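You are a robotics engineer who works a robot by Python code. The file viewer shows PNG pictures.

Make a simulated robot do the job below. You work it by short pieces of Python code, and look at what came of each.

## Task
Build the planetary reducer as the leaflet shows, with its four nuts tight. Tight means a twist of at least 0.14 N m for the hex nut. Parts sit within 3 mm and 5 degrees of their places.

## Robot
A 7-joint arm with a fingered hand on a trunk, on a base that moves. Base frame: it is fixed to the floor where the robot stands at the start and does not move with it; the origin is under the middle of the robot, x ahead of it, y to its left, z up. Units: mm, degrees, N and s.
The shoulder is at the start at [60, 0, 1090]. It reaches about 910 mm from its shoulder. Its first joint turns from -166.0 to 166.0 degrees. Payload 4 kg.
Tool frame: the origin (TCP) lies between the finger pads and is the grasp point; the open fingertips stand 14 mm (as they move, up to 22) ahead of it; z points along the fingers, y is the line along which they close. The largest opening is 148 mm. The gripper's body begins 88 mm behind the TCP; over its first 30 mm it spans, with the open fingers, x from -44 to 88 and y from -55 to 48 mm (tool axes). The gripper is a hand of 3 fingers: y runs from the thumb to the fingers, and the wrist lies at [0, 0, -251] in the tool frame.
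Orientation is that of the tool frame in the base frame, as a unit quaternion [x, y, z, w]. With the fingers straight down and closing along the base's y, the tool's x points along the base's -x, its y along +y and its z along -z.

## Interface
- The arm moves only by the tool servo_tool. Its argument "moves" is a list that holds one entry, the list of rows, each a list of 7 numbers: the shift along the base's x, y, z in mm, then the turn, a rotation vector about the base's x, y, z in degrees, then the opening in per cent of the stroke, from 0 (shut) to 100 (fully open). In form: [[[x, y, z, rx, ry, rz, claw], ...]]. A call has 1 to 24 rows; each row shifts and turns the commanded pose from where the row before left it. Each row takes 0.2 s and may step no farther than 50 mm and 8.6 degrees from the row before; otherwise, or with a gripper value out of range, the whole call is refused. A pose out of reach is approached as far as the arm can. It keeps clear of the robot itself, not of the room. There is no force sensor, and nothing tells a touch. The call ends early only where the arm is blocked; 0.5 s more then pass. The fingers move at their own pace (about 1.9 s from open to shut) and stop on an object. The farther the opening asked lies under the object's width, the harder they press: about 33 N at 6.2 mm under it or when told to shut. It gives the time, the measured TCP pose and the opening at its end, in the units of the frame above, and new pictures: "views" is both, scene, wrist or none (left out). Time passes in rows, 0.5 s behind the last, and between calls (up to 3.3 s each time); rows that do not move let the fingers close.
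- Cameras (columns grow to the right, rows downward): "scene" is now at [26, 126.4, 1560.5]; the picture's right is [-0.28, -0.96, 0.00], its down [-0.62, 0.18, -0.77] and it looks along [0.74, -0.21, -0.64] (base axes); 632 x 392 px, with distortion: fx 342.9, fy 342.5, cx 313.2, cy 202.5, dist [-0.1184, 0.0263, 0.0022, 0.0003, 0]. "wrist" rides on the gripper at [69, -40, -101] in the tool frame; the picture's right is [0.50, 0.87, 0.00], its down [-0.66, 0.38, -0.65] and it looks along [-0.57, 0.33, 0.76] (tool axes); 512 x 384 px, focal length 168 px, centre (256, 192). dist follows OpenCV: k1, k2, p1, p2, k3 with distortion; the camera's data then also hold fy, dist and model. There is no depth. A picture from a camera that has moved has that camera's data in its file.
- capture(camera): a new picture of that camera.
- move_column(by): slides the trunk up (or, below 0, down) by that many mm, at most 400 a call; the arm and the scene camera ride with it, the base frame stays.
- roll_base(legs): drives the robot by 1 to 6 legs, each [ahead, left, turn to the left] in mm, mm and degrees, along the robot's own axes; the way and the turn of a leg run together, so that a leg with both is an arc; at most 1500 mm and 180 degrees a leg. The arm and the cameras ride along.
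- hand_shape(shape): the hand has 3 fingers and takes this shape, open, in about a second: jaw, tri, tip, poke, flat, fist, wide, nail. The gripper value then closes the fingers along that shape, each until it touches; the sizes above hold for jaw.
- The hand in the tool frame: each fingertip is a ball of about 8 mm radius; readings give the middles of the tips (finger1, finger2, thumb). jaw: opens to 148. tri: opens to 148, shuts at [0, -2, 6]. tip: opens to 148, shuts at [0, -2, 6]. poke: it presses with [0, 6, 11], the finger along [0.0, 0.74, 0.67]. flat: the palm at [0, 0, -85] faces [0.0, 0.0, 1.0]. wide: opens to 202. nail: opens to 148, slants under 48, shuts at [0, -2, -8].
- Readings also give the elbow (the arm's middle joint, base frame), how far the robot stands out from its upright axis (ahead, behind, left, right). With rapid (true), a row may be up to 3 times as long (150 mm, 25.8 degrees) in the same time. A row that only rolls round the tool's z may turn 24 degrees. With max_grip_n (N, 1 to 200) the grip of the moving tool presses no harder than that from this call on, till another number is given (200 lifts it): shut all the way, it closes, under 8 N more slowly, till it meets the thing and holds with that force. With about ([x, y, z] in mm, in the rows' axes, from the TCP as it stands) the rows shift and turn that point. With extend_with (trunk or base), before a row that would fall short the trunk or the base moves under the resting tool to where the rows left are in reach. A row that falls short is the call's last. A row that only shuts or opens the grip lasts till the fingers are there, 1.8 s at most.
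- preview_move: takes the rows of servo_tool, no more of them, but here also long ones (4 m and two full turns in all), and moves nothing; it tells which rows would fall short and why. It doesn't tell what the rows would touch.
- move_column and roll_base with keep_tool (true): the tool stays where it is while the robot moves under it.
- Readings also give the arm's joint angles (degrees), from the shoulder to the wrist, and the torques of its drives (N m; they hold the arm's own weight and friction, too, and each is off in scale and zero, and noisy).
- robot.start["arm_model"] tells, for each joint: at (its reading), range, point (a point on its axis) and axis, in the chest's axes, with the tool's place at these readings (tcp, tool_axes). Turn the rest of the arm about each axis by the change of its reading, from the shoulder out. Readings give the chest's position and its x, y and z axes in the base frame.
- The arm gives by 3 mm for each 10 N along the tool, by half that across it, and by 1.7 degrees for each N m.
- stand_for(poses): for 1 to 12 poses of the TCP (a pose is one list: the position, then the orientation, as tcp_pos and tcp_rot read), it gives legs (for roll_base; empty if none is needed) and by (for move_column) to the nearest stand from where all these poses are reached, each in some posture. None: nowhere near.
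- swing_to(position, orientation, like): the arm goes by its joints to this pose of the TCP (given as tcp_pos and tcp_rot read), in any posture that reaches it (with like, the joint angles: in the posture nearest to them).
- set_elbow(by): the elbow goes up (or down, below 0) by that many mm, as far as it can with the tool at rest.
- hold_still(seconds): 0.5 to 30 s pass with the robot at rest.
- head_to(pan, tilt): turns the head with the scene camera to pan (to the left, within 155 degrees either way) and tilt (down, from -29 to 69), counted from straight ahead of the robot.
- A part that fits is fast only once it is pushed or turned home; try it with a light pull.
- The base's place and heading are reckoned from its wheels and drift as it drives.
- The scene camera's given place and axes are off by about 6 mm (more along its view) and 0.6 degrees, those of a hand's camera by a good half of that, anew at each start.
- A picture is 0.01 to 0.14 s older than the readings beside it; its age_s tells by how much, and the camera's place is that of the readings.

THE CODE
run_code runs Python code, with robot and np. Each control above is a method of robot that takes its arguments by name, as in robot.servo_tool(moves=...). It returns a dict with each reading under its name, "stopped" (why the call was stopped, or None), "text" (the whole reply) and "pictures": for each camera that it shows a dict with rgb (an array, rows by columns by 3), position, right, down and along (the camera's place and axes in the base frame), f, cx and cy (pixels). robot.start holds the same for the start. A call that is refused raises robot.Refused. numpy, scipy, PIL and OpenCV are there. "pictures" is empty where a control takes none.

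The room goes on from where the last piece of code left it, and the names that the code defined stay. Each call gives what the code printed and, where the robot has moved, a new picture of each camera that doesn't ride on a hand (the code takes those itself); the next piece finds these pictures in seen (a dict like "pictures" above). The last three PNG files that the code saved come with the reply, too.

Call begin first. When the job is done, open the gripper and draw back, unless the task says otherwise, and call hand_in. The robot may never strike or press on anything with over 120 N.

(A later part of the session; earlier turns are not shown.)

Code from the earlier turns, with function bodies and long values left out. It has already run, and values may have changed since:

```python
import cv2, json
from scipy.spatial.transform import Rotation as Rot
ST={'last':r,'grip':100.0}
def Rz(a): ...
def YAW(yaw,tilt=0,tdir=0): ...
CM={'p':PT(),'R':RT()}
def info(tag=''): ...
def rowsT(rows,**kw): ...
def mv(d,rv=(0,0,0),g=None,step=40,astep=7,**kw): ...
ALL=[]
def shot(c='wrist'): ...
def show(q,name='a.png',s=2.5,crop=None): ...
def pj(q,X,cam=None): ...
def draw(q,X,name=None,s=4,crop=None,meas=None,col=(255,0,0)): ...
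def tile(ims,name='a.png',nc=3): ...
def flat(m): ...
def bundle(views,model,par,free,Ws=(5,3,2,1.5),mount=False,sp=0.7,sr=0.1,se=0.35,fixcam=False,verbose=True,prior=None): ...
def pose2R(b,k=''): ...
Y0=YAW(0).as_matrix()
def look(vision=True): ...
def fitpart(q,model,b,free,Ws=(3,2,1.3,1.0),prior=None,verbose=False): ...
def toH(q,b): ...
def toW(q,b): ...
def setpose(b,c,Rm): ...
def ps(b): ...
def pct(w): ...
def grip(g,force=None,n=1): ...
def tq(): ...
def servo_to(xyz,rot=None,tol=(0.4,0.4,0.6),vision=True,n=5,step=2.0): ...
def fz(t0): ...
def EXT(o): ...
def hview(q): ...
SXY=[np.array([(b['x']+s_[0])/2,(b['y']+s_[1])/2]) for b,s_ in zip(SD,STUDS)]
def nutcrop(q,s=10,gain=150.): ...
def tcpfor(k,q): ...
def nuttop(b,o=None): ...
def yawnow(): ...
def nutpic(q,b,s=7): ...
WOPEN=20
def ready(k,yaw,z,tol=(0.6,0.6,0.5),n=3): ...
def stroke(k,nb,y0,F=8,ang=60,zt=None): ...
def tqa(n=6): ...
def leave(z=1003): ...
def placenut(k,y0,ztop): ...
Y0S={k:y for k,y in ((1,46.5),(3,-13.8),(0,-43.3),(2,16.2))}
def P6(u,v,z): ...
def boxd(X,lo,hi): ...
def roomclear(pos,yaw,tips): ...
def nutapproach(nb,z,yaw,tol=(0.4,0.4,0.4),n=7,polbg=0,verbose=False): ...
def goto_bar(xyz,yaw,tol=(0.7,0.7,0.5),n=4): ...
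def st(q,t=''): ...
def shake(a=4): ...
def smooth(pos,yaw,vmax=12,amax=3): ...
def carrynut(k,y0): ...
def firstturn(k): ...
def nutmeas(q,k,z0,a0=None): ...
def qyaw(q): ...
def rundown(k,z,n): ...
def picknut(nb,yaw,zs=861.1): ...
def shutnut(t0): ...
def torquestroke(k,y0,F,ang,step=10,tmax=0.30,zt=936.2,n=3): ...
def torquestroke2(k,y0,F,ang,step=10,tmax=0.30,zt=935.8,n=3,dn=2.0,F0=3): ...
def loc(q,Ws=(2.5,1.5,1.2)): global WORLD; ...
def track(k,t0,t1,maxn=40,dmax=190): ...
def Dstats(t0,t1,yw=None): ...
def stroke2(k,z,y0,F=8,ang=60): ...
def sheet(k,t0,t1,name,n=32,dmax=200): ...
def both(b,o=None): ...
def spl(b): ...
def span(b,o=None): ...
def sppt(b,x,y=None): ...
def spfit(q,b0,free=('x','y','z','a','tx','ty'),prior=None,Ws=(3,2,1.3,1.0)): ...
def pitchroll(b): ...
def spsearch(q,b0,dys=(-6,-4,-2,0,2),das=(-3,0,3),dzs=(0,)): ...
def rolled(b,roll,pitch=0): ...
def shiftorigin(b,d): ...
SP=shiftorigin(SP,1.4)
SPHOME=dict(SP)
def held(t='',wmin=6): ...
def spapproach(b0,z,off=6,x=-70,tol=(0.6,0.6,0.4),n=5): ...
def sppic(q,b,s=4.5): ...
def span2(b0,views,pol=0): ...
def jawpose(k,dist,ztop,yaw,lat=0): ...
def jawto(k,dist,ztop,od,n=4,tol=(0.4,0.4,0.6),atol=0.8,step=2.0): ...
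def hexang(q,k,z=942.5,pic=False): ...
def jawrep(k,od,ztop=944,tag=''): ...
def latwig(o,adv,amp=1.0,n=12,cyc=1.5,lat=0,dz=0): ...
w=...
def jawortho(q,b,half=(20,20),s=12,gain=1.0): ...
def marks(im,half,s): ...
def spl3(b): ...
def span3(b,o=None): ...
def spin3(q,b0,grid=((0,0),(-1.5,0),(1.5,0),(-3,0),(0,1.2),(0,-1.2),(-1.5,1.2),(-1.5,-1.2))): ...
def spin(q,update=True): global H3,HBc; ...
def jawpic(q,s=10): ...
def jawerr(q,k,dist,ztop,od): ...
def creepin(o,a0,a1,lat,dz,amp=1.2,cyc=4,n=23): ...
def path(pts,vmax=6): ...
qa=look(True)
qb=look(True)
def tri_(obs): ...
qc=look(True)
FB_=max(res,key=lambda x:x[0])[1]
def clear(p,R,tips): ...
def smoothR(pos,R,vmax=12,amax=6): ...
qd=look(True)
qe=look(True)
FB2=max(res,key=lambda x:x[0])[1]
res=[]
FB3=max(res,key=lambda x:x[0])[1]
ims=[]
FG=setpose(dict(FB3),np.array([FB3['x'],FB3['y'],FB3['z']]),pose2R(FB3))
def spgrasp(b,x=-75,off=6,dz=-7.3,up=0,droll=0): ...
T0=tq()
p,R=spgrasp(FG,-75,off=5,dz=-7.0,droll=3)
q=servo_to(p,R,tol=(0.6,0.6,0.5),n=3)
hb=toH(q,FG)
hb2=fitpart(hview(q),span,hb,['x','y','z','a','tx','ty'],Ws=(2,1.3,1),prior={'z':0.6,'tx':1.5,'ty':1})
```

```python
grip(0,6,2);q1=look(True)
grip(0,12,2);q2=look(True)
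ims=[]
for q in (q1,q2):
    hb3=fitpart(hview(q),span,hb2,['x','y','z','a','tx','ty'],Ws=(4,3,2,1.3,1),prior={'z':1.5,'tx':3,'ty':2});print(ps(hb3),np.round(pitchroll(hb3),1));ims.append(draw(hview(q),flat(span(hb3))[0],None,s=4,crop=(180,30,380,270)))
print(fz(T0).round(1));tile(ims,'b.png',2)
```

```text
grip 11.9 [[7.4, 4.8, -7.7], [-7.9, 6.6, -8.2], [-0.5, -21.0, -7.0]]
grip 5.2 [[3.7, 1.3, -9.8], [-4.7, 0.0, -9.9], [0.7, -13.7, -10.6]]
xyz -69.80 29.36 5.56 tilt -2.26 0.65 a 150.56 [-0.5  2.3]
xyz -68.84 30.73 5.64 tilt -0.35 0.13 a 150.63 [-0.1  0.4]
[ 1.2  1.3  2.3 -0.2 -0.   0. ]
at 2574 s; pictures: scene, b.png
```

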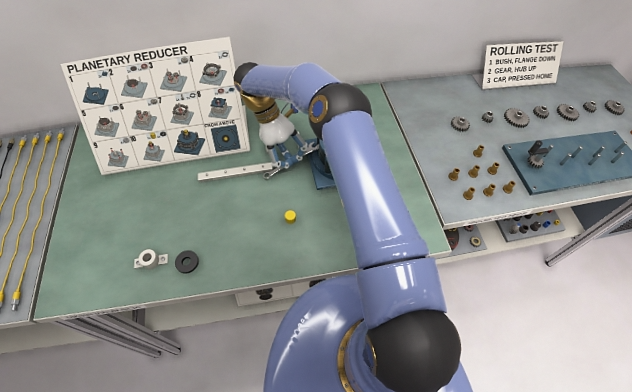

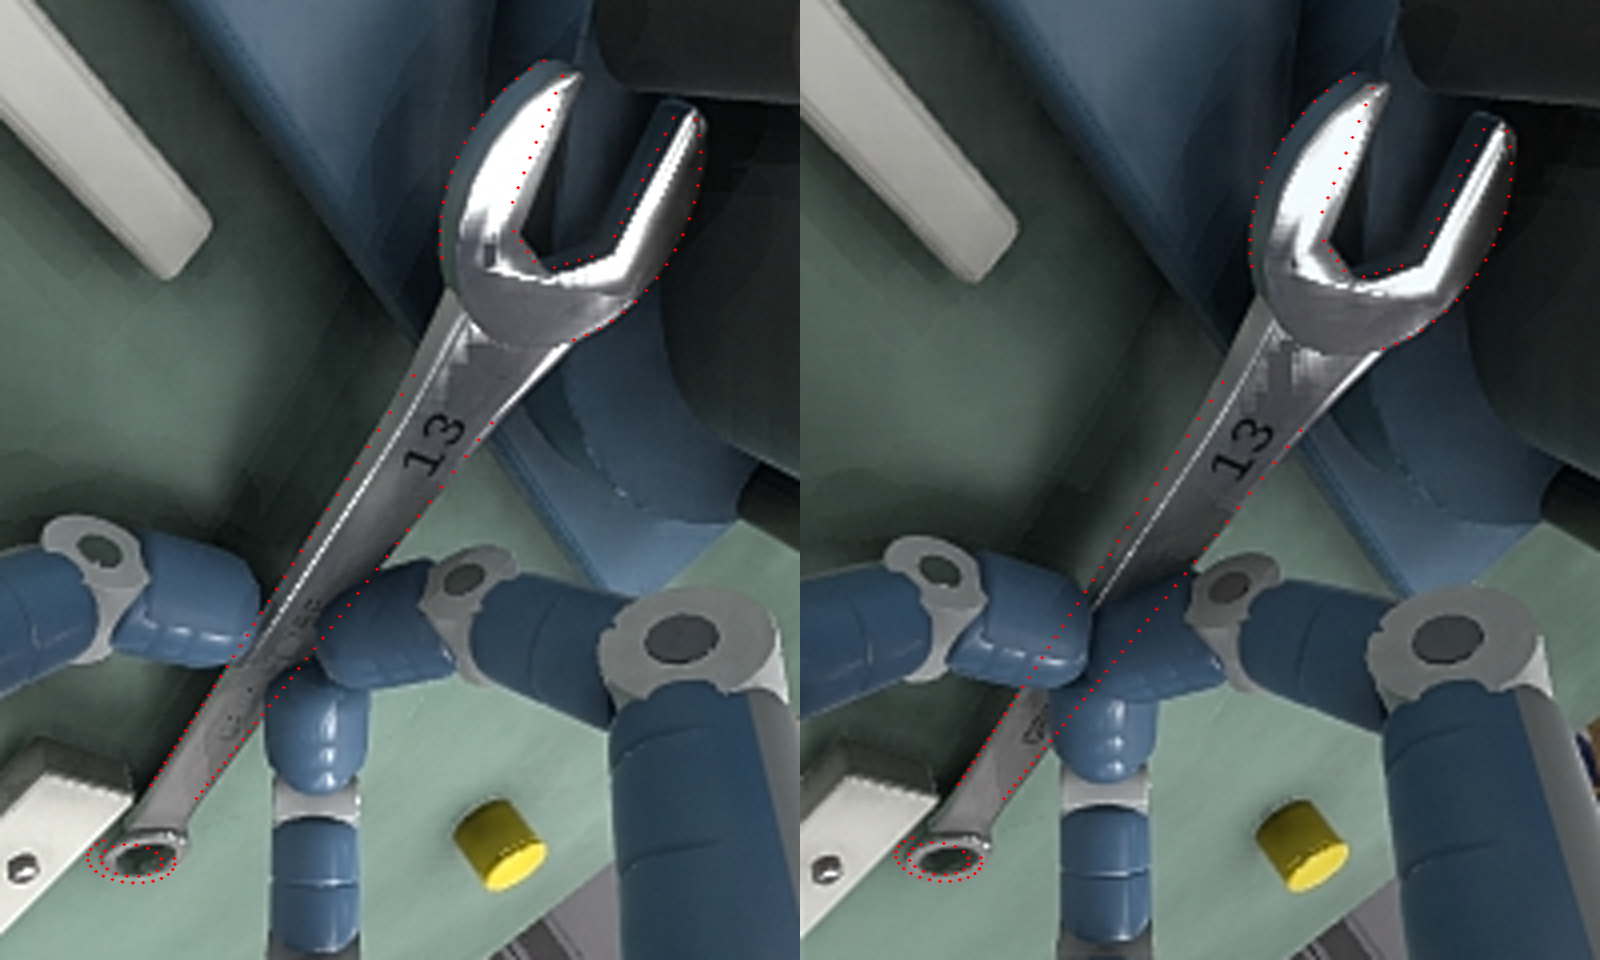

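```python
grip(pct(30),6,3);q1=look(True)
mv(CM['R'].apply([0,0,-25]),step=6);q2=look(True)
res=[]
for roll in (0,10,20,30):
  for s in (0,-2):
    b0=setpose(dict(FB3),np.array([FB3['x'],FB3['y'],FB3['z']])+s*pose2R(FB3)[:,0],pose2R(FB3)@Rot.from_euler('x',roll,degrees=True).as_matrix())
    vs=[{k:v for k,v in x.items() if k!='D'} for x in (q1,q2)]
    b=bundle(vs,span,b0,['x','y','z','a','tx','ty'],Ws=(4,3,2,1.3,1.0),fixcam=True,verbose=False,sp=0.3,sr=0.05)
    sc=sum((v['_r'][1]/(1+(v['_r'][0]/0.4)**2)).sum() for v in vs);print(roll,ps(b),np.round(pitchroll(b),1),round(sc));res.append((sc,b))
FB4=max(res,key=lambda x:x[0])[1]
tile([draw(x,flat(span(FB4))[0],None,s=4,crop=(180,30,380,270)) for x in (q1,q2)],'b.png',2)
```

```text
grip 30.2 [[20.7, 10.7, -7.5], [-20.3, 10.9, -8.3], [-0.1, -23.1, -7.8]]
0 xyz 854.58 -234.74 882.63 tilt -17.70 18.94 a -70.52 [ 10.1 -23.6] 110
0 xyz 855.39 -230.84 883.85 tilt -18.51 16.46 a -69.18 [ 11.2 -21.8] 82
10 xyz 854.48 -234.79 882.48 tilt -17.76 19.25 a -70.56 [ 10.  -23.9] 110
10 xyz 852.04 -232.97 879.52 tilt -17.02 18.48 a -70.44 [  9.6 -23. ] 80
20 xyz 852.17 -233.71 880.12 tilt -11.11 3.07 a -68.72 [ 9.2 -6.9] 87
20 xyz 852.29 -232.70 880.33 tilt -11.66 3.64 a -68.49 [ 9.5 -7.6] 88
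30 xyz 856.52 -232.17 886.33 tilt -8.36 -9.16 a -67.47 [11.2  5.2] 62
30 xyz 855.12 -231.67 884.29 tilt -9.45 -5.38 a -68.05 [10.8  1.4] 63
at 2577 s; pictures: scene, b.png
```

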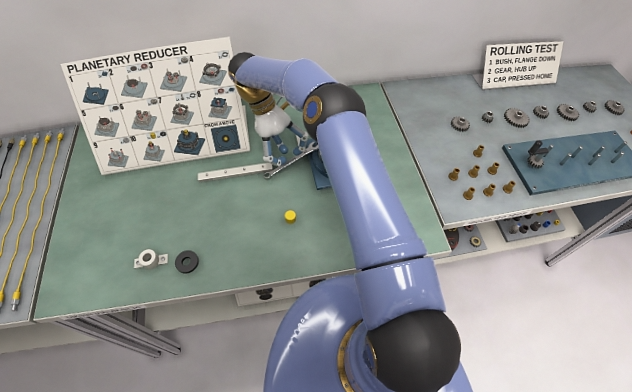

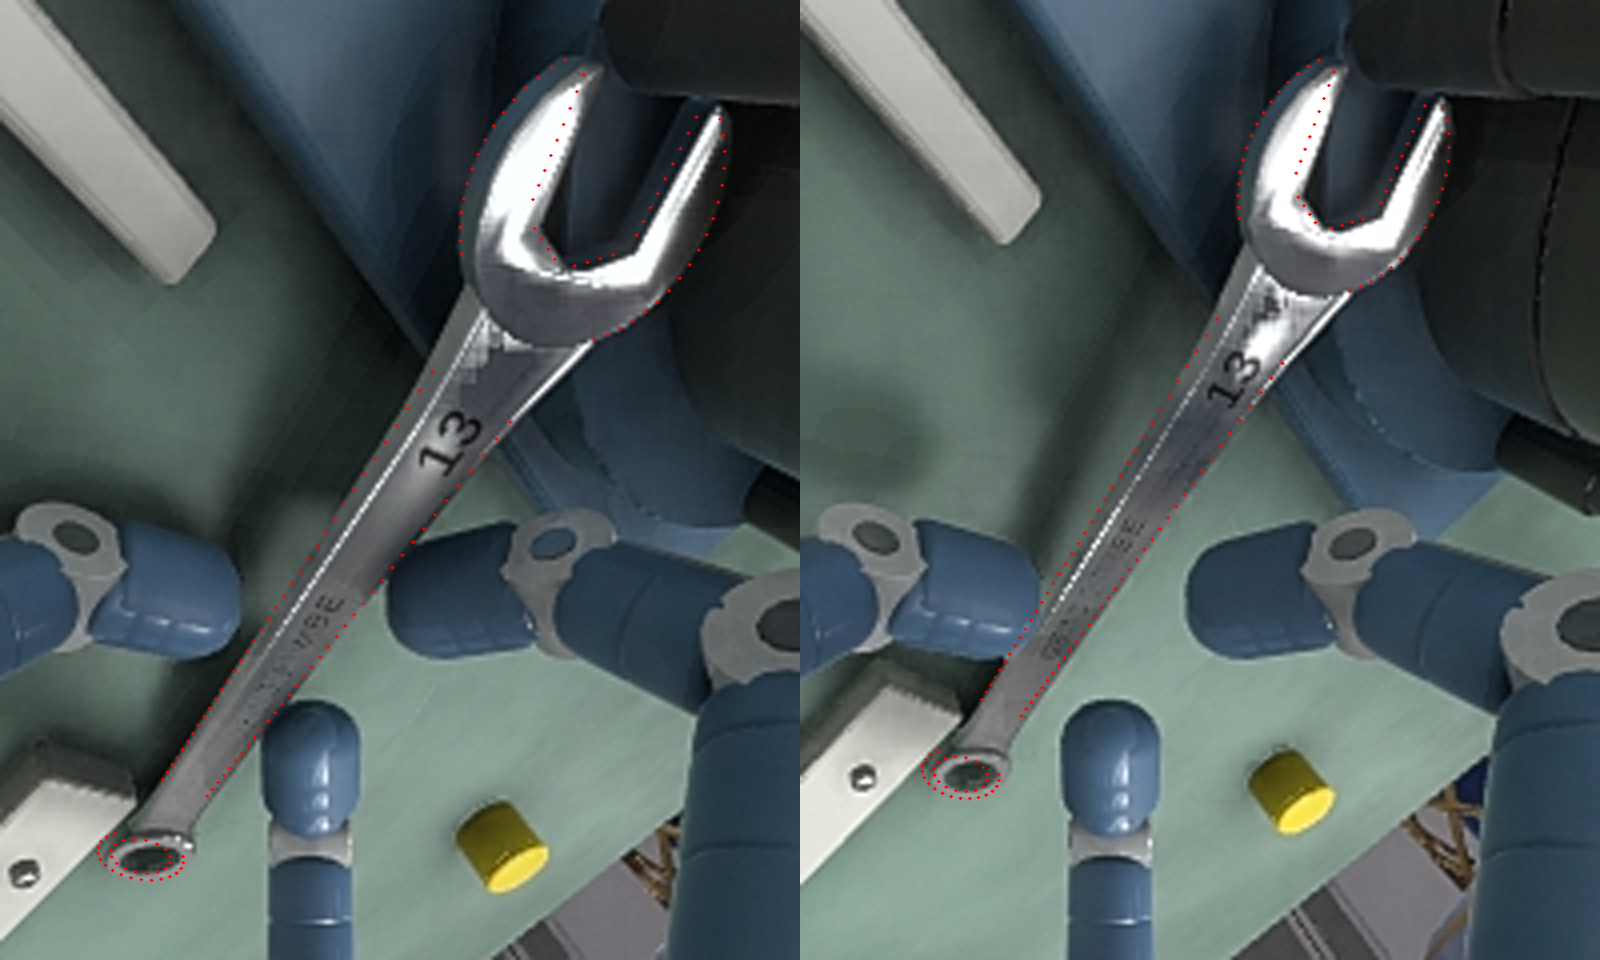

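```python
import types
fn=[(k,v.__code__.co_filename,v.__code__.co_firstlineno) for k,v in globals().items() if isinstance(v,types.FunctionType) and v.__module__ in (None,'__main__',__name__)]
print([k for k,_,_ in fn][-90:])
```

```text
['doplanet', 'findpin', 'mesherr', 'meshang', 'survey3', 'sunphase', 'trymesh', 'checkpl', 'sunm', 'topcheck', 'wiggle', 'fn', 'short', 'bfit', 'nutl', 'nutvis', 'nutmodel', 'barm', 'barnut', 'NM', 'nutfit', 'barlook', 'nutapproach', 'tqm', 'colprof', 'peaks', 'studm', 'nutcrop', 'tcpfor', 'nuttop', 'nutmeas', 'yawnow', 'nutpic', 'ready', 'stroke', 'tqa', 'torquestroke', 'leave', 'picknut', 'carrynut', 'placenut', 'P6', 'boxd', 'roomclear', 'goto_bar', 'st', 'shake', 'held', 'smooth', 'firstturn', 'stroke2', 'rundown', 'qyaw', 'shutnut', 'torquestroke2', '_loc', 'track', 'Dstats', 'sheet', 'both', 'spl', 'span', 'sppt', 'spapproach', 'spfit', 'pitchroll', 'sppic', 'spsearch', 'rolled', 'shiftorigin', 'span2', 'jawpose', 'spin', 'jawerr', 'jawto', 'hexang', 'jawpic', 'jawrep', 'latwig', 'jawortho', 'marks', 'spl3', 'span3', 'spin3', 'creepin', 'path', 'tri_', 'spgrasp', 'clear', 'smoothR']
at 2577 s; pictures: none, as the robot has not moved
```

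```python
WW=[x for x in ALL if x['cam']=='wrist' and 1500<x['r']['clock']<2440]
last=None;out=[]
for x in WW:
    p=x['tcp'];d=[np.hypot(p[0]-s[0],p[1]-s[1]) for s in SXY];k=int(np.argmin(d))
    if d[k]<5 and p[2]<953 and x['r']['gripper_width']<16 and x['r']['clock']!=last:
        last=x['r']['clock'];out.append((last,k))
import itertools
print([(k,[g[0] for g in gr][::1000][0]) for k,gr in itertools.groupby(out,key=lambda t:t[1])],len(out))
```

```text
[(3, 1540.3), (0, 1804.2), (1, 2114.8), (2, 2205.6)] 51
at 2577 s; pictures: none, as the robot has not moved
```

```python
last=None
for x in ALL:
    r=x['r']
    if x['cam']!='wrist' or not 1500<r['clock']<2440 or r['clock']==last: continue
    p=x['tool'][0] if 'tool' in x else x['tcp'];d=[np.hypot(p[0]-s[0],p[1]-s[1]) for s in SXY];k=int(np.argmin(d))
    if d[k]<5 and p[2]<945 and r['gripper_width']<16:
        last=r['clock'];t=np.array(r['fingertips'])
        print(k,r['clock'],r['shape'],'z %.1f'%p[2],'yaw %.0f'%qyaw(x),'w',r['gripper_width'],'T7 %.2f'%r['joint torques'][6],np.hypot(t[:,0],t[:,1]).round(0),t[:,2])
print(T0 if np.isscalar(T0) else 'T0 overwritten',WOPEN,Y0S)
```

```text
3 1549.3 nail z 944.8 yaw -14 w 8.1 T7 -0.03 [12. 12. 10.] [-7.4 -7.9 -8.3]
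3 1549.8 nail z 944.5 yaw -14 w 8.3 T7 0.00 [12. 13. 12.] [-7.4 -9.3 -9.1]
3 1550.4 nail z 944.2 yaw -14 w 9.0 T7 -0.01 [12. 13. 12.] [-7.4 -9.3 -9.1]
3 1747.9 nail z 937.2 yaw -74 w 9.9 T7 0.05 [13. 11. 12.] [-9.1 -9.5 -9.4]
3 1759.6 nail z 937.2 yaw -24 w 5.0 T7 0.38 [12. 12. 11.] [-7.1 -7.2 -7.5]
0 1815.0 nail z 944.6 yaw -43 w 8.1 T7 0.01 [11. 12. 11.] [ -8.9  -8.2 -10. ]
0 1997.4 nail z 936.5 yaw -104 w 7.1 T7 0.03 [12. 12. 11.] [-7.6 -7.9 -9.2]
0 2019.7 nail z 940.6 yaw -103 w 0.1 T7 0.05 [8. 9. 8.] [-8.8 -6.6 -8. ]
0 2037.6 nail z 940.0 yaw -103 w 3.0 T7 0.08 [ 9.  9. 10.] [-8.4 -8.5 -9.3]
0 2051.3 nail z 937.0 yaw -87 w 3.4 T7 0.07 [10. 10.  9.] [ -8.8 -11.   -7.3]
0 2062.3 nail z 939.2 yaw -97 w 5.1 T7 0.01 [ 7. 11.  9.] [-8.8 -9.4 -8.8]
0 2071.4 nail z 939.5 yaw -53 w 4.9 T7 0.04 [ 9. 10.  9.] [-9.5 -8.9 -8.2]
0 2077.4 nail z 935.7 yaw -90 w 6.1 T7 0.01 [12. 12. 12.] [-7.4 -7.5 -8.5]
0 2083.7 nail z 938.5 yaw -104 w 6.3 T7 -0.01 [ 9. 10.  8.] [ -9.6  -9.9 -10.1]
0 2084.6 nail z 936.9 yaw -104 w 14.1 T7 -0.04 [12. 13. 12.] [-10.9 -10.2 -11.2]
0 2092.6 nail z 940.0 yaw -94 w 4.6 T7 0.03 [9. 9. 9.] [-8.5 -8.9 -8.5]
1 2114.8 nail z 938.6 yaw 42 w 6.7 T7 0.07 [9. 9. 9.] [ -9.7  -9.4 -10.1]
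1 2124.0 nail z 940.0 yaw 9 w 2.8 T7 0.01 [ 8. 10.  7.] [-8.9 -8.9 -9.1]
T0 overwritten 20 {1: 46.5, 3: -13.8, 0: -43.3, 2: 16.2}
at 2577 s; pictures: none, as the robot has not moved
```

```python
FB5=[b for s,b in res if abs(pitchroll(b)[1])<9][0]
b0=setpose(dict(FB5),np.array([853.5,-234.5,882.5]),Rz(-69.3).as_matrix()@Rot.from_euler('y',-9.8,degrees=True).as_matrix())
p,R=spgrasp(b0,-74,off=5,dz=-7.5,up=45);smoothR(p,R,8);q3=look(True)
p,R=spgrasp(b0,-74,off=5,dz=-7.5,up=14);smoothR(p,R,8);q4=look(True)
res2=[]
for roll in (-6,0,6):
  for s in (-1.5,0,1.5):
    bb=setpose(dict(b0),np.array([b0['x'],b0['y'],b0['z']])+s*pose2R(b0)[:,0],pose2R(b0)@Rot.from_euler('x',roll,degrees=True).as_matrix())
    vs=[{k:v for k,v in x.items() if k!='D'} for x in (q2,q3,q4)]
    b=bundle(vs,span,bb,['x','y','z','a','tx','ty'],Ws=(3,2,1.3,1.0),fixcam=True,verbose=False,sp=0.3,sr=0.05)
    sc=sum((v['_r'][1]/(1+(v['_r'][0]/0.4)**2)).sum() for v in vs);print(roll,ps(b),np.round(pitchroll(b),1),round(sc));res2.append((sc,b))
FB4=max(res2,key=lambda x:x[0])[1]
tile([draw(x,flat(span(FB4))[0],None,s=4,crop=(180,30,380,270)) for x in (q3,q4)],'b.png',2)
```

```text
-6 xyz 854.81 -232.11 885.82 tilt -12.00 -0.61 a -67.88 [11.3 -3.9] 160
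-6 xyz 854.93 -234.10 884.97 tilt -10.28 -2.30 a -68.08 [10.4 -1.7] 158
-6 xyz 855.16 -234.60 884.94 tilt -10.33 -1.68 a -68.17 [10.2 -2.3] 167
0 xyz 854.75 -232.41 885.47 tilt -10.74 -3.20 a -67.65 [11.2 -1.1] 148
0 xyz 854.93 -233.93 885.19 tilt -9.53 -4.45 a -67.82 [10.5  0.5] 161
0 xyz 855.15 -234.63 884.87 tilt -10.18 -1.96 a -68.14 [10.2 -2. ] 167
6 xyz 854.39 -232.50 885.52 tilt -9.08 -7.29 a -67.45 [11.2  3.2] 139
6 xyz 854.90 -233.79 885.29 tilt -9.29 -5.32 a -67.73 [10.6  1.4] 160
6 xyz 855.08 -234.69 885.37 tilt -8.39 -6.82 a -67.74 [10.3  3.1] 149
at 2580 s; pictures: scene, b.png
```

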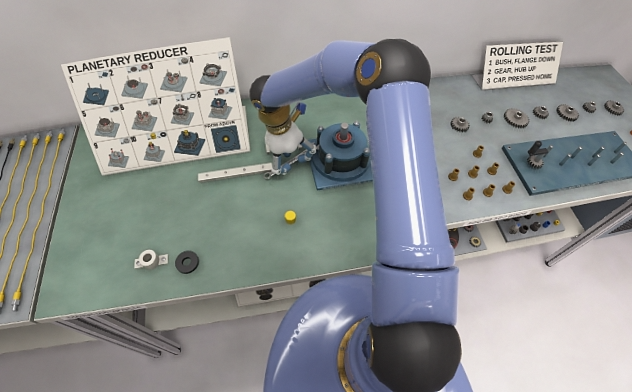

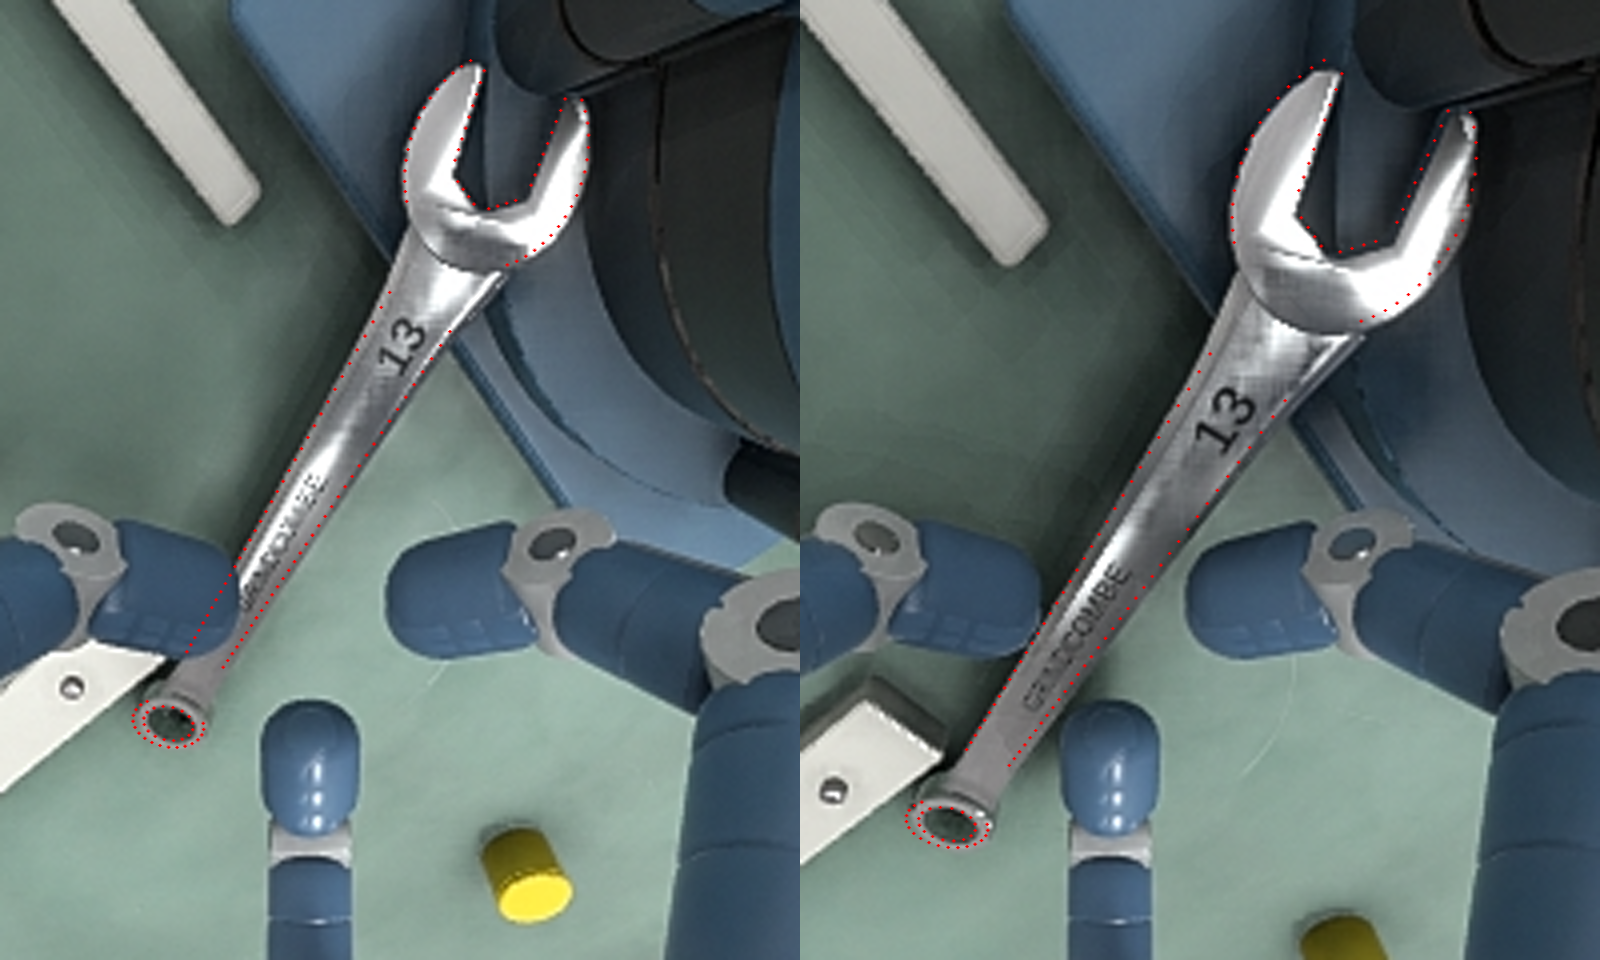

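```python
FG=setpose(dict(FB4),np.array([854.9,-234.0,884.9]),Rz(-68.0).as_matrix()@Rot.from_euler('y',-10.4,degrees=True).as_matrix())
p,R=spgrasp(FG,-73,off=6,dz=-10.6);print(p.round(1),{k:round(float(v),1) for k,v in clear(p,R,ST['last']['fingertips']).items()})
TQ0=tq();q0=servo_to(p,R,tol=(0.6,0.6,0.5),n=3);print(fz(TQ0).round(1),(CM['p']-p).round(2))
grip(0,5,2);q1=look(True)
mv([-3,7,5],step=2);q2=look(True);print(q2['r']['gripper_width'],q2['r']['fingertips'],fz(TQ0).round(1))
tile([cv2.resize(x['rgb'][20:280,170:390],None,fx=2.8,fy=2.8,interpolation=cv2.INTER_CUBIC) for x in (q0,q1,q2)],'b.png',3)
```

```text
[ 820.9 -172.4  861.3] {'housing': 3.9, 'post0': 40.8, 'post1': 29.5, 'table': 7.9, 'plate': 6.3}
[ 1.3  0.3 -1.3 -0.1  0.3 -0. ] [-0.69 -0.31 -0.45]
grip 9.8 [[7.1, 3.9, -8.2], [-5.8, 3.9, -6.9], [-0.2, -20.1, -8.0]]
2.3 [[4.8, 0.9, -8.7], [-4.0, -0.2, -9.0], [0.0, -14.2, -9.6]] [ 0.8  0.1 -2.3 -0.   0.  -0.1]
at 2587 s; pictures: scene, b.png
```

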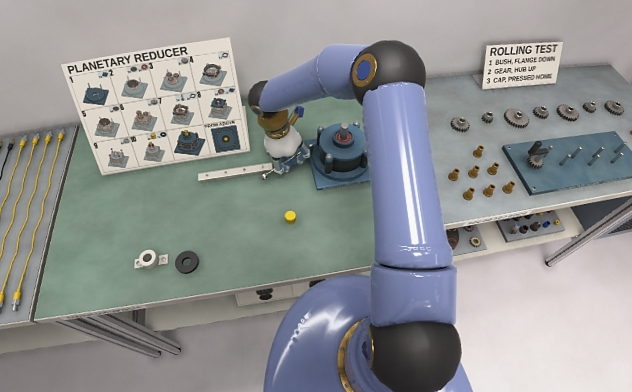

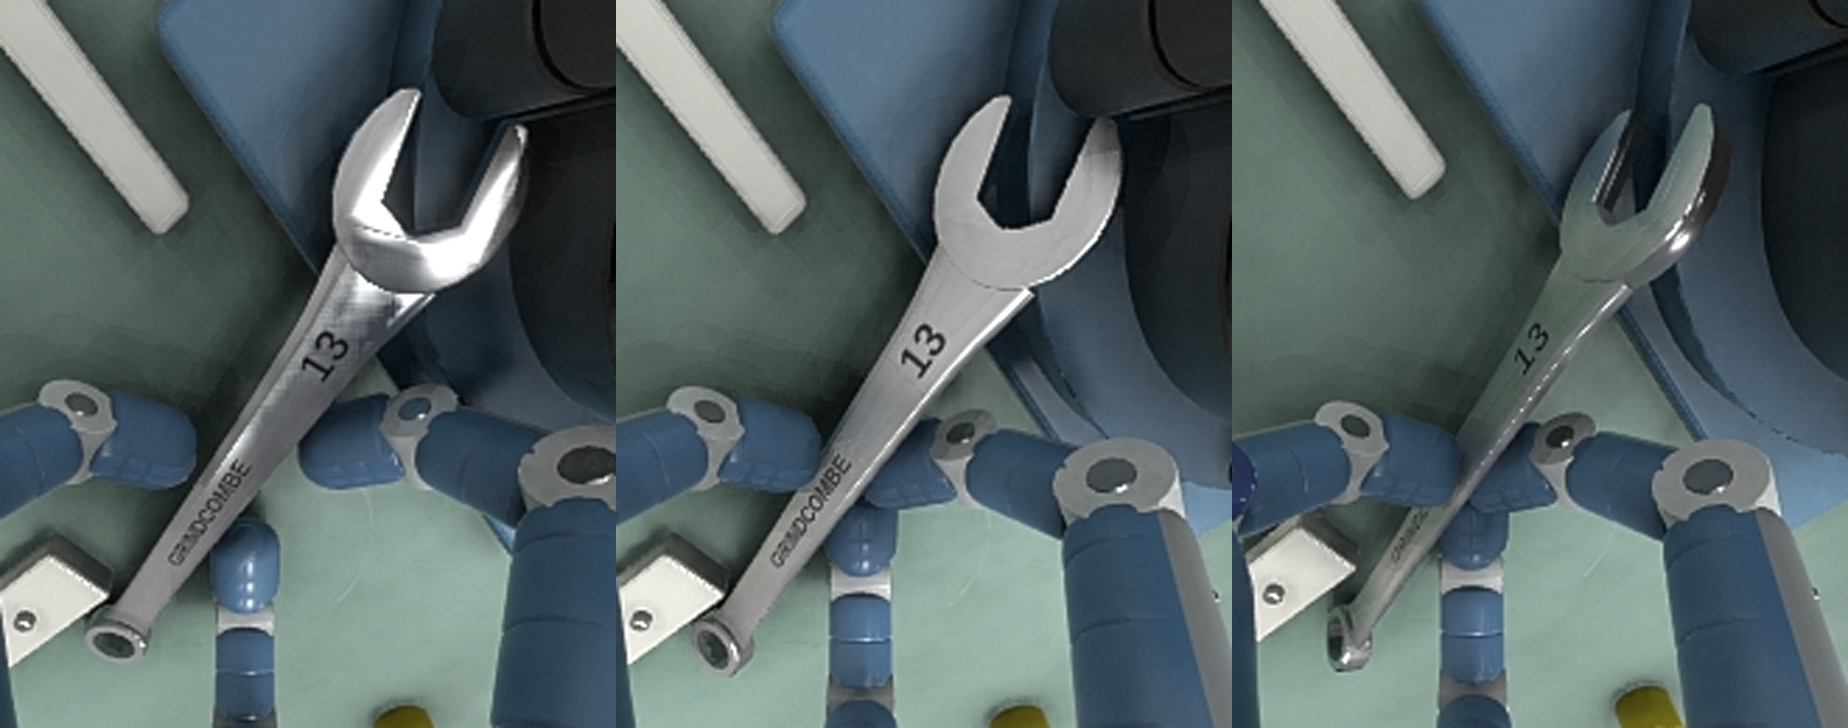

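```python
mv([-8,18,8],step=3);print(ST['last']['gripper_width'])
smoothR([790,-135,880],YAW(142),5,3)
q=look(False);print(q['r']['gripper_width'],q['r']['fingertips']);show(q,'a.png',2)
```

```text
2.1
2.1 [[4.2, 0.8, -8.3], [-4.0, -0.2, -9.0], [0.0, -14.2, -9.6]]
at 2590 s; pictures: scene, a.png
```

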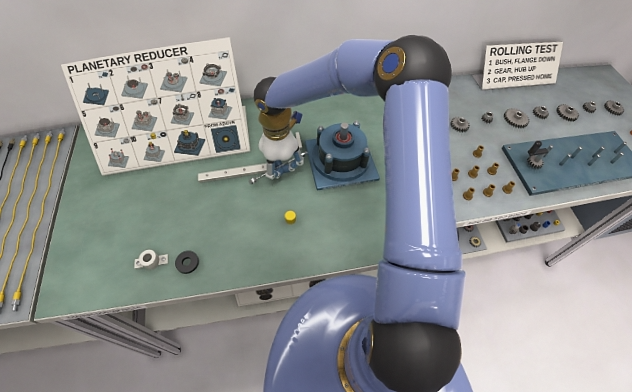

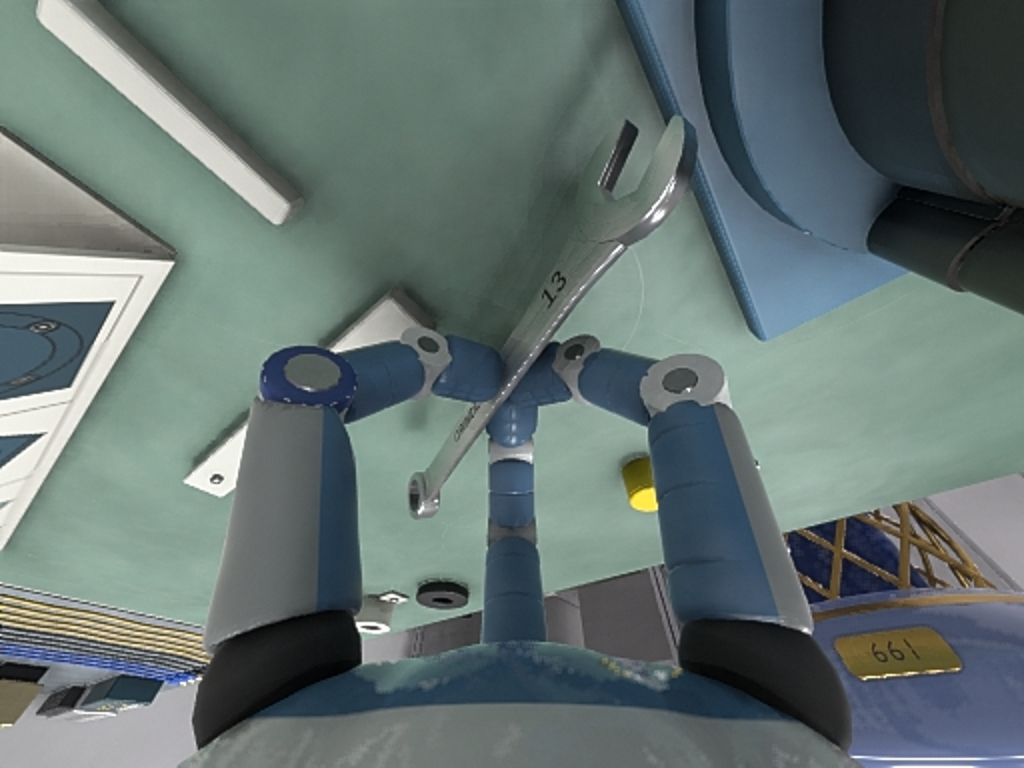

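```python
def fitedge(q,b0=None):
    h=hview(q);res=[]
    if b0 is None:
        inits=[setpose(dict(SP),np.array([-66.,27,z]),Rz(150).as_matrix()@Rot.from_euler('yx',[0,0],degrees=True).as_matrix()@Rot.from_euler('y',-np.degrees((z-8)/73),degrees=True).as_matrix()@Rot.from_euler('x',r,degrees=True).as_matrix()) for z in (-2,2,6,10) for r in (-55,-65,-75)]
    else: inits=[b0]
    for b in inits:
        b=fitpart(h,span,b,['x','y','z','a','tx','ty'],Ws=(5,4,3,2,1.3,1));r,w,_=h['_r'];res.append(((w/(1+(r/0.4)**2)).sum(),b))
    res.sort(key=lambda x:-x[0])
    for s,b in res[:3]: print(round(s),ps(b),np.round(pitchroll(b),1))
    return res[0][1]
HE=fitedge(q);X=flat(span(HE))[0];print('lowest',X[:,2].min())
tile([draw(hview(q),X,None,s=4,crop=(180,30,380,280))],'b.png',1)
```

```text
51 xyz -68.12 24.38 6.41 tilt 59.36 -31.87 a 153.45 [ -1.6 -67.3]
51 xyz -62.21 33.74 -15.38 tilt 56.93 -40.54 a 154.78 [ -9.6 -67.5]
50 xyz -68.11 24.38 6.43 tilt 59.41 -32.00 a 153.51 [ -1.7 -67.4]
lowest -6.766155864188677
at 2590 s; pictures: b.png
```

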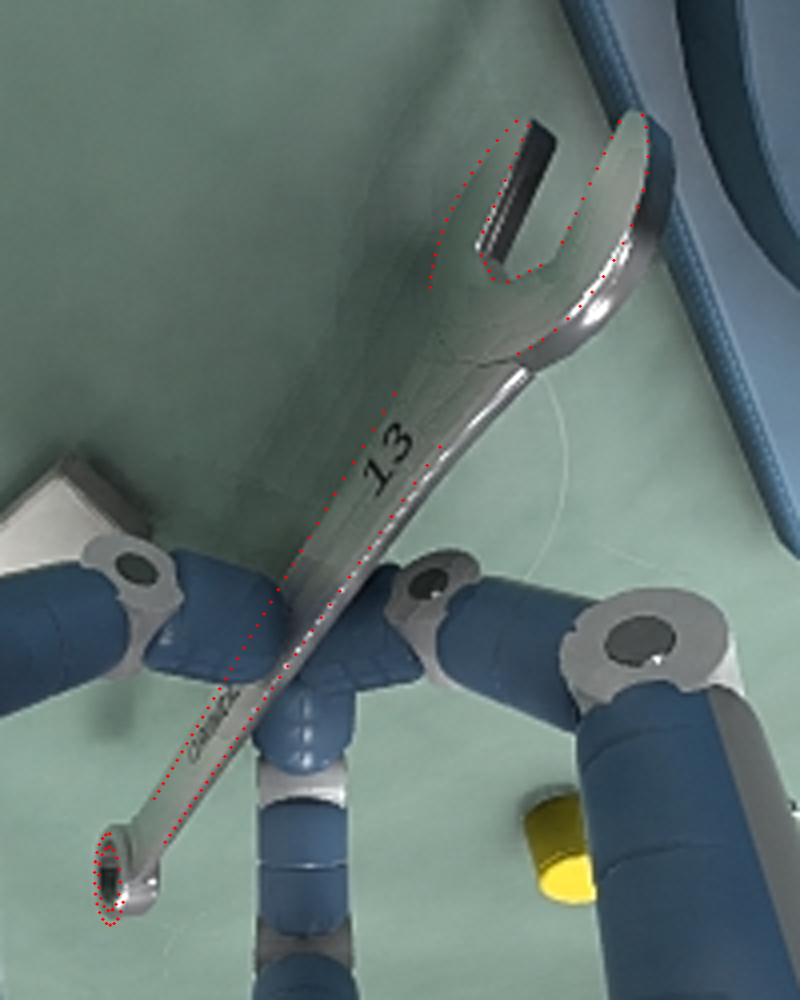

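```python
smooth([700,-35,874],142,vmax=12);held('a',1.2)
smooth([700,-35,874],40,vmax=12);held('b',1.2)
smooth([700,-35,874],-60,vmax=12);held('c',1.2)
q=look(False);HE=fitedge(q,HE)
smooth([572,-35,878],-60,vmax=12);held('d',1.2)
smooth([571,-133,870],-60,vmax=12);held('e',1.2)
q=look(False);HE=fitedge(q,HE);w=toW(q,HE);X=flat(span(w))[0];print(ps(w),'lowest',X[:,2].min(),pose2R(w)[:,0].round(3));info()
tile([draw(hview(q),flat(span(HE))[0],None,s=2,crop=(0,0,512,384))],'b.png',1)
```

```text
a 2.1 [700. -35. 874.]
b 0.3 [700. -35. 874.]
Traceback (most recent call last):
  File "code240", line 2, in <module>
    smooth([700,-35,874],40,vmax=12);held('b',1.2)
                                     ~~~~^^^^^^^^^
  File "code198", line 3, in held
    if w<wmin: raise RuntimeError('lost')
               ^^^^^^^^^^^^^^^^^^^^^^^^^^
RuntimeError: lost
at 2600 s; pictures: scene
```

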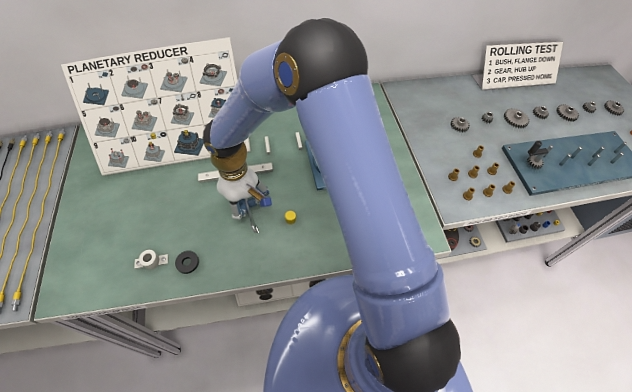

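```python
q=look(False);print(q['r']['fingertips']);show(q,'a.png',2);s_=shot('scene');show(s_,'c.png',8,crop=(200,160,300,250))
```

```text
[[3.6, 0.4, -8.0], [-3.3, -1.2, -7.3], [-0.4, -12.9, -8.3]]
at 2600 s; pictures: a.png, c.png
```

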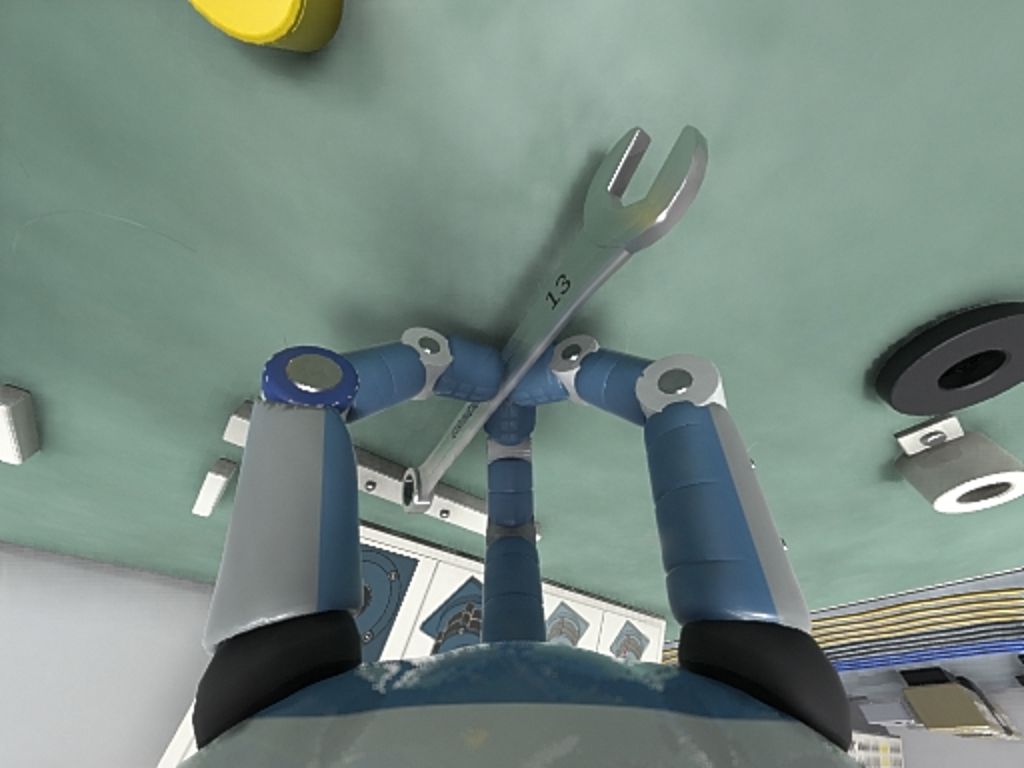

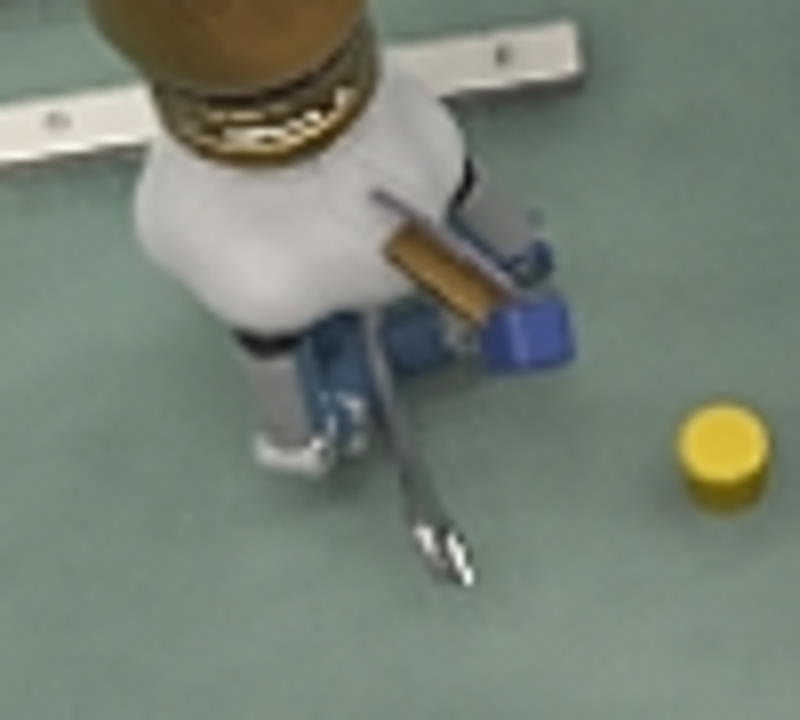

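```python
HE=fitedge(q,HE)
smooth([690,-35,873],-60,vmax=12)
q=look(False);HE=fitedge(q,HE)
smooth([572,-35,878],-60,vmax=14)
smooth([571,-133,868],-60,vmax=14)
q=look(False);HE=fitedge(q,HE);w=toW(q,HE);X=flat(span(w))[0];print(ps(w),'lowest',X[:,2].min(),pose2R(w)[:,0].round(3));info()
tile([draw(hview(q),flat(span(HE))[0],None,s=2,crop=(0,0,512,384))],'b.png',1)
```

```text
32 xyz -67.65 18.19 25.98 tilt 69.76 -31.66 a 149.15 [  6.3 -75.2]
33 xyz -66.04 21.77 19.25 tilt 66.51 -33.09 a 148.42 [  4.9 -73.5]
55 xyz -63.49 24.87 9.21 tilt 58.05 -31.85 a 149.20 [  1.9 -66.1]
xyz 559.74 -65.56 876.97 tilt 1.20 -65.81 a 88.86 lowest 863.8417618104658 [-0.    1.    0.04]
 t 2611.2 cmd [ 569.6 -133.   867.5] err [-0.9 -0.4  0.8] rot err [-0.   -0.    0.14] w 0.1 J [-24.0, 30.3, -1.0, 137.5, 3.4, 12.5, 19.8] cz 1155.8
at 2611 s; pictures: scene, b.png
```

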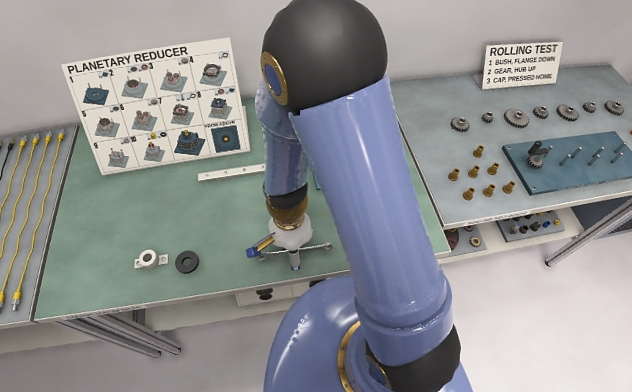

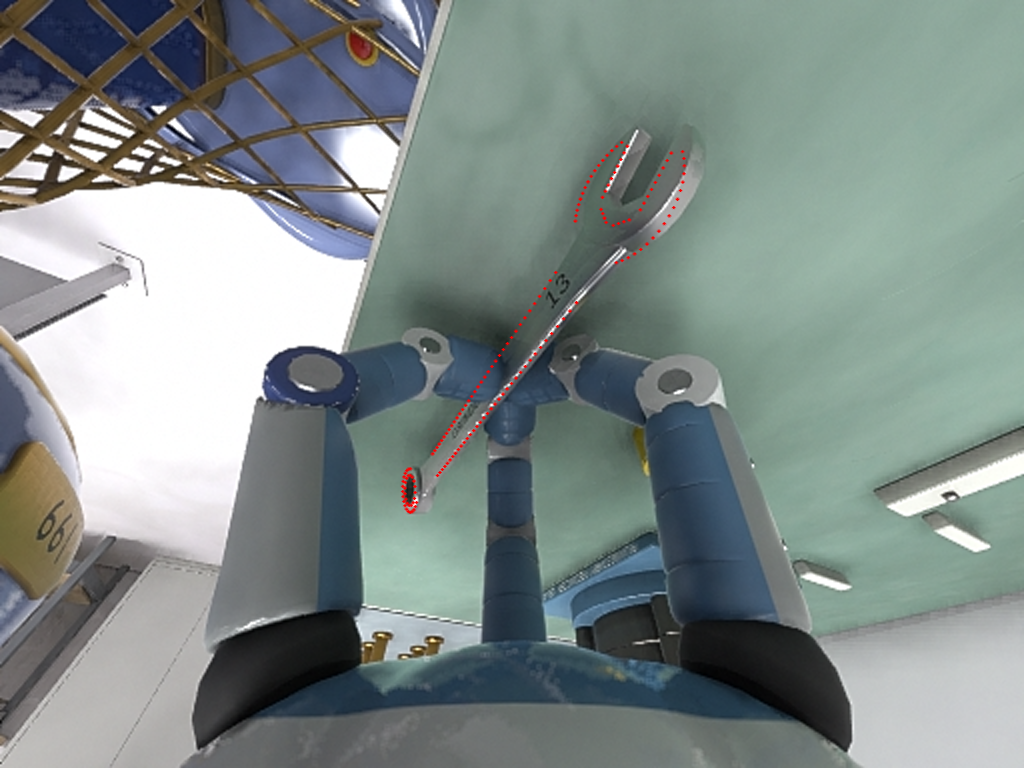

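```python
R=Rot.from_rotvec([0,20,0],degrees=True)*YAW(-60)
smoothR([572,-131,864],R,4,4);TQ0=tq()
smoothR([572,-131,856],R,2,4);q1=look(False);print(CM['p'].round(1),fz(TQ0).round(1))
rowsT([[0,0,0,0,0,0,g] for g in np.linspace(pct(4),pct(30),8)],max_grip_n=5);q2=look(False)
smoothR([575,-131,900],YAW(-60),8,4);q3=look(False)
b=fitpart(q3,span,SPHOME,['x','y','a'],Ws=(8,5,3,2,1.3,1));print(ps(b),'home',ps(SPHOME))
tile([cv2.resize(x['rgb'][20:280,170:390],None,fx=2.8,fy=2.8,interpolation=cv2.INTER_CUBIC) for x in (q1,q2)]+[draw(q3,flat(span(SPHOME))[0],None,s=2.8,crop=(170,20,390,280))],'b.png',3)
```

```text
[ 573.1 -131.7  854.9] [ 1.8  0.5 -0.8 -0.1  0.4  0. ]
xyz 567.10 -56.97 855.58 tilt 0.00 0.00 a 90.95 home xyz 568.26 -59.55 855.58 tilt 0.00 0.00 a 90.01
at 2620 s; pictures: scene, b.png
```

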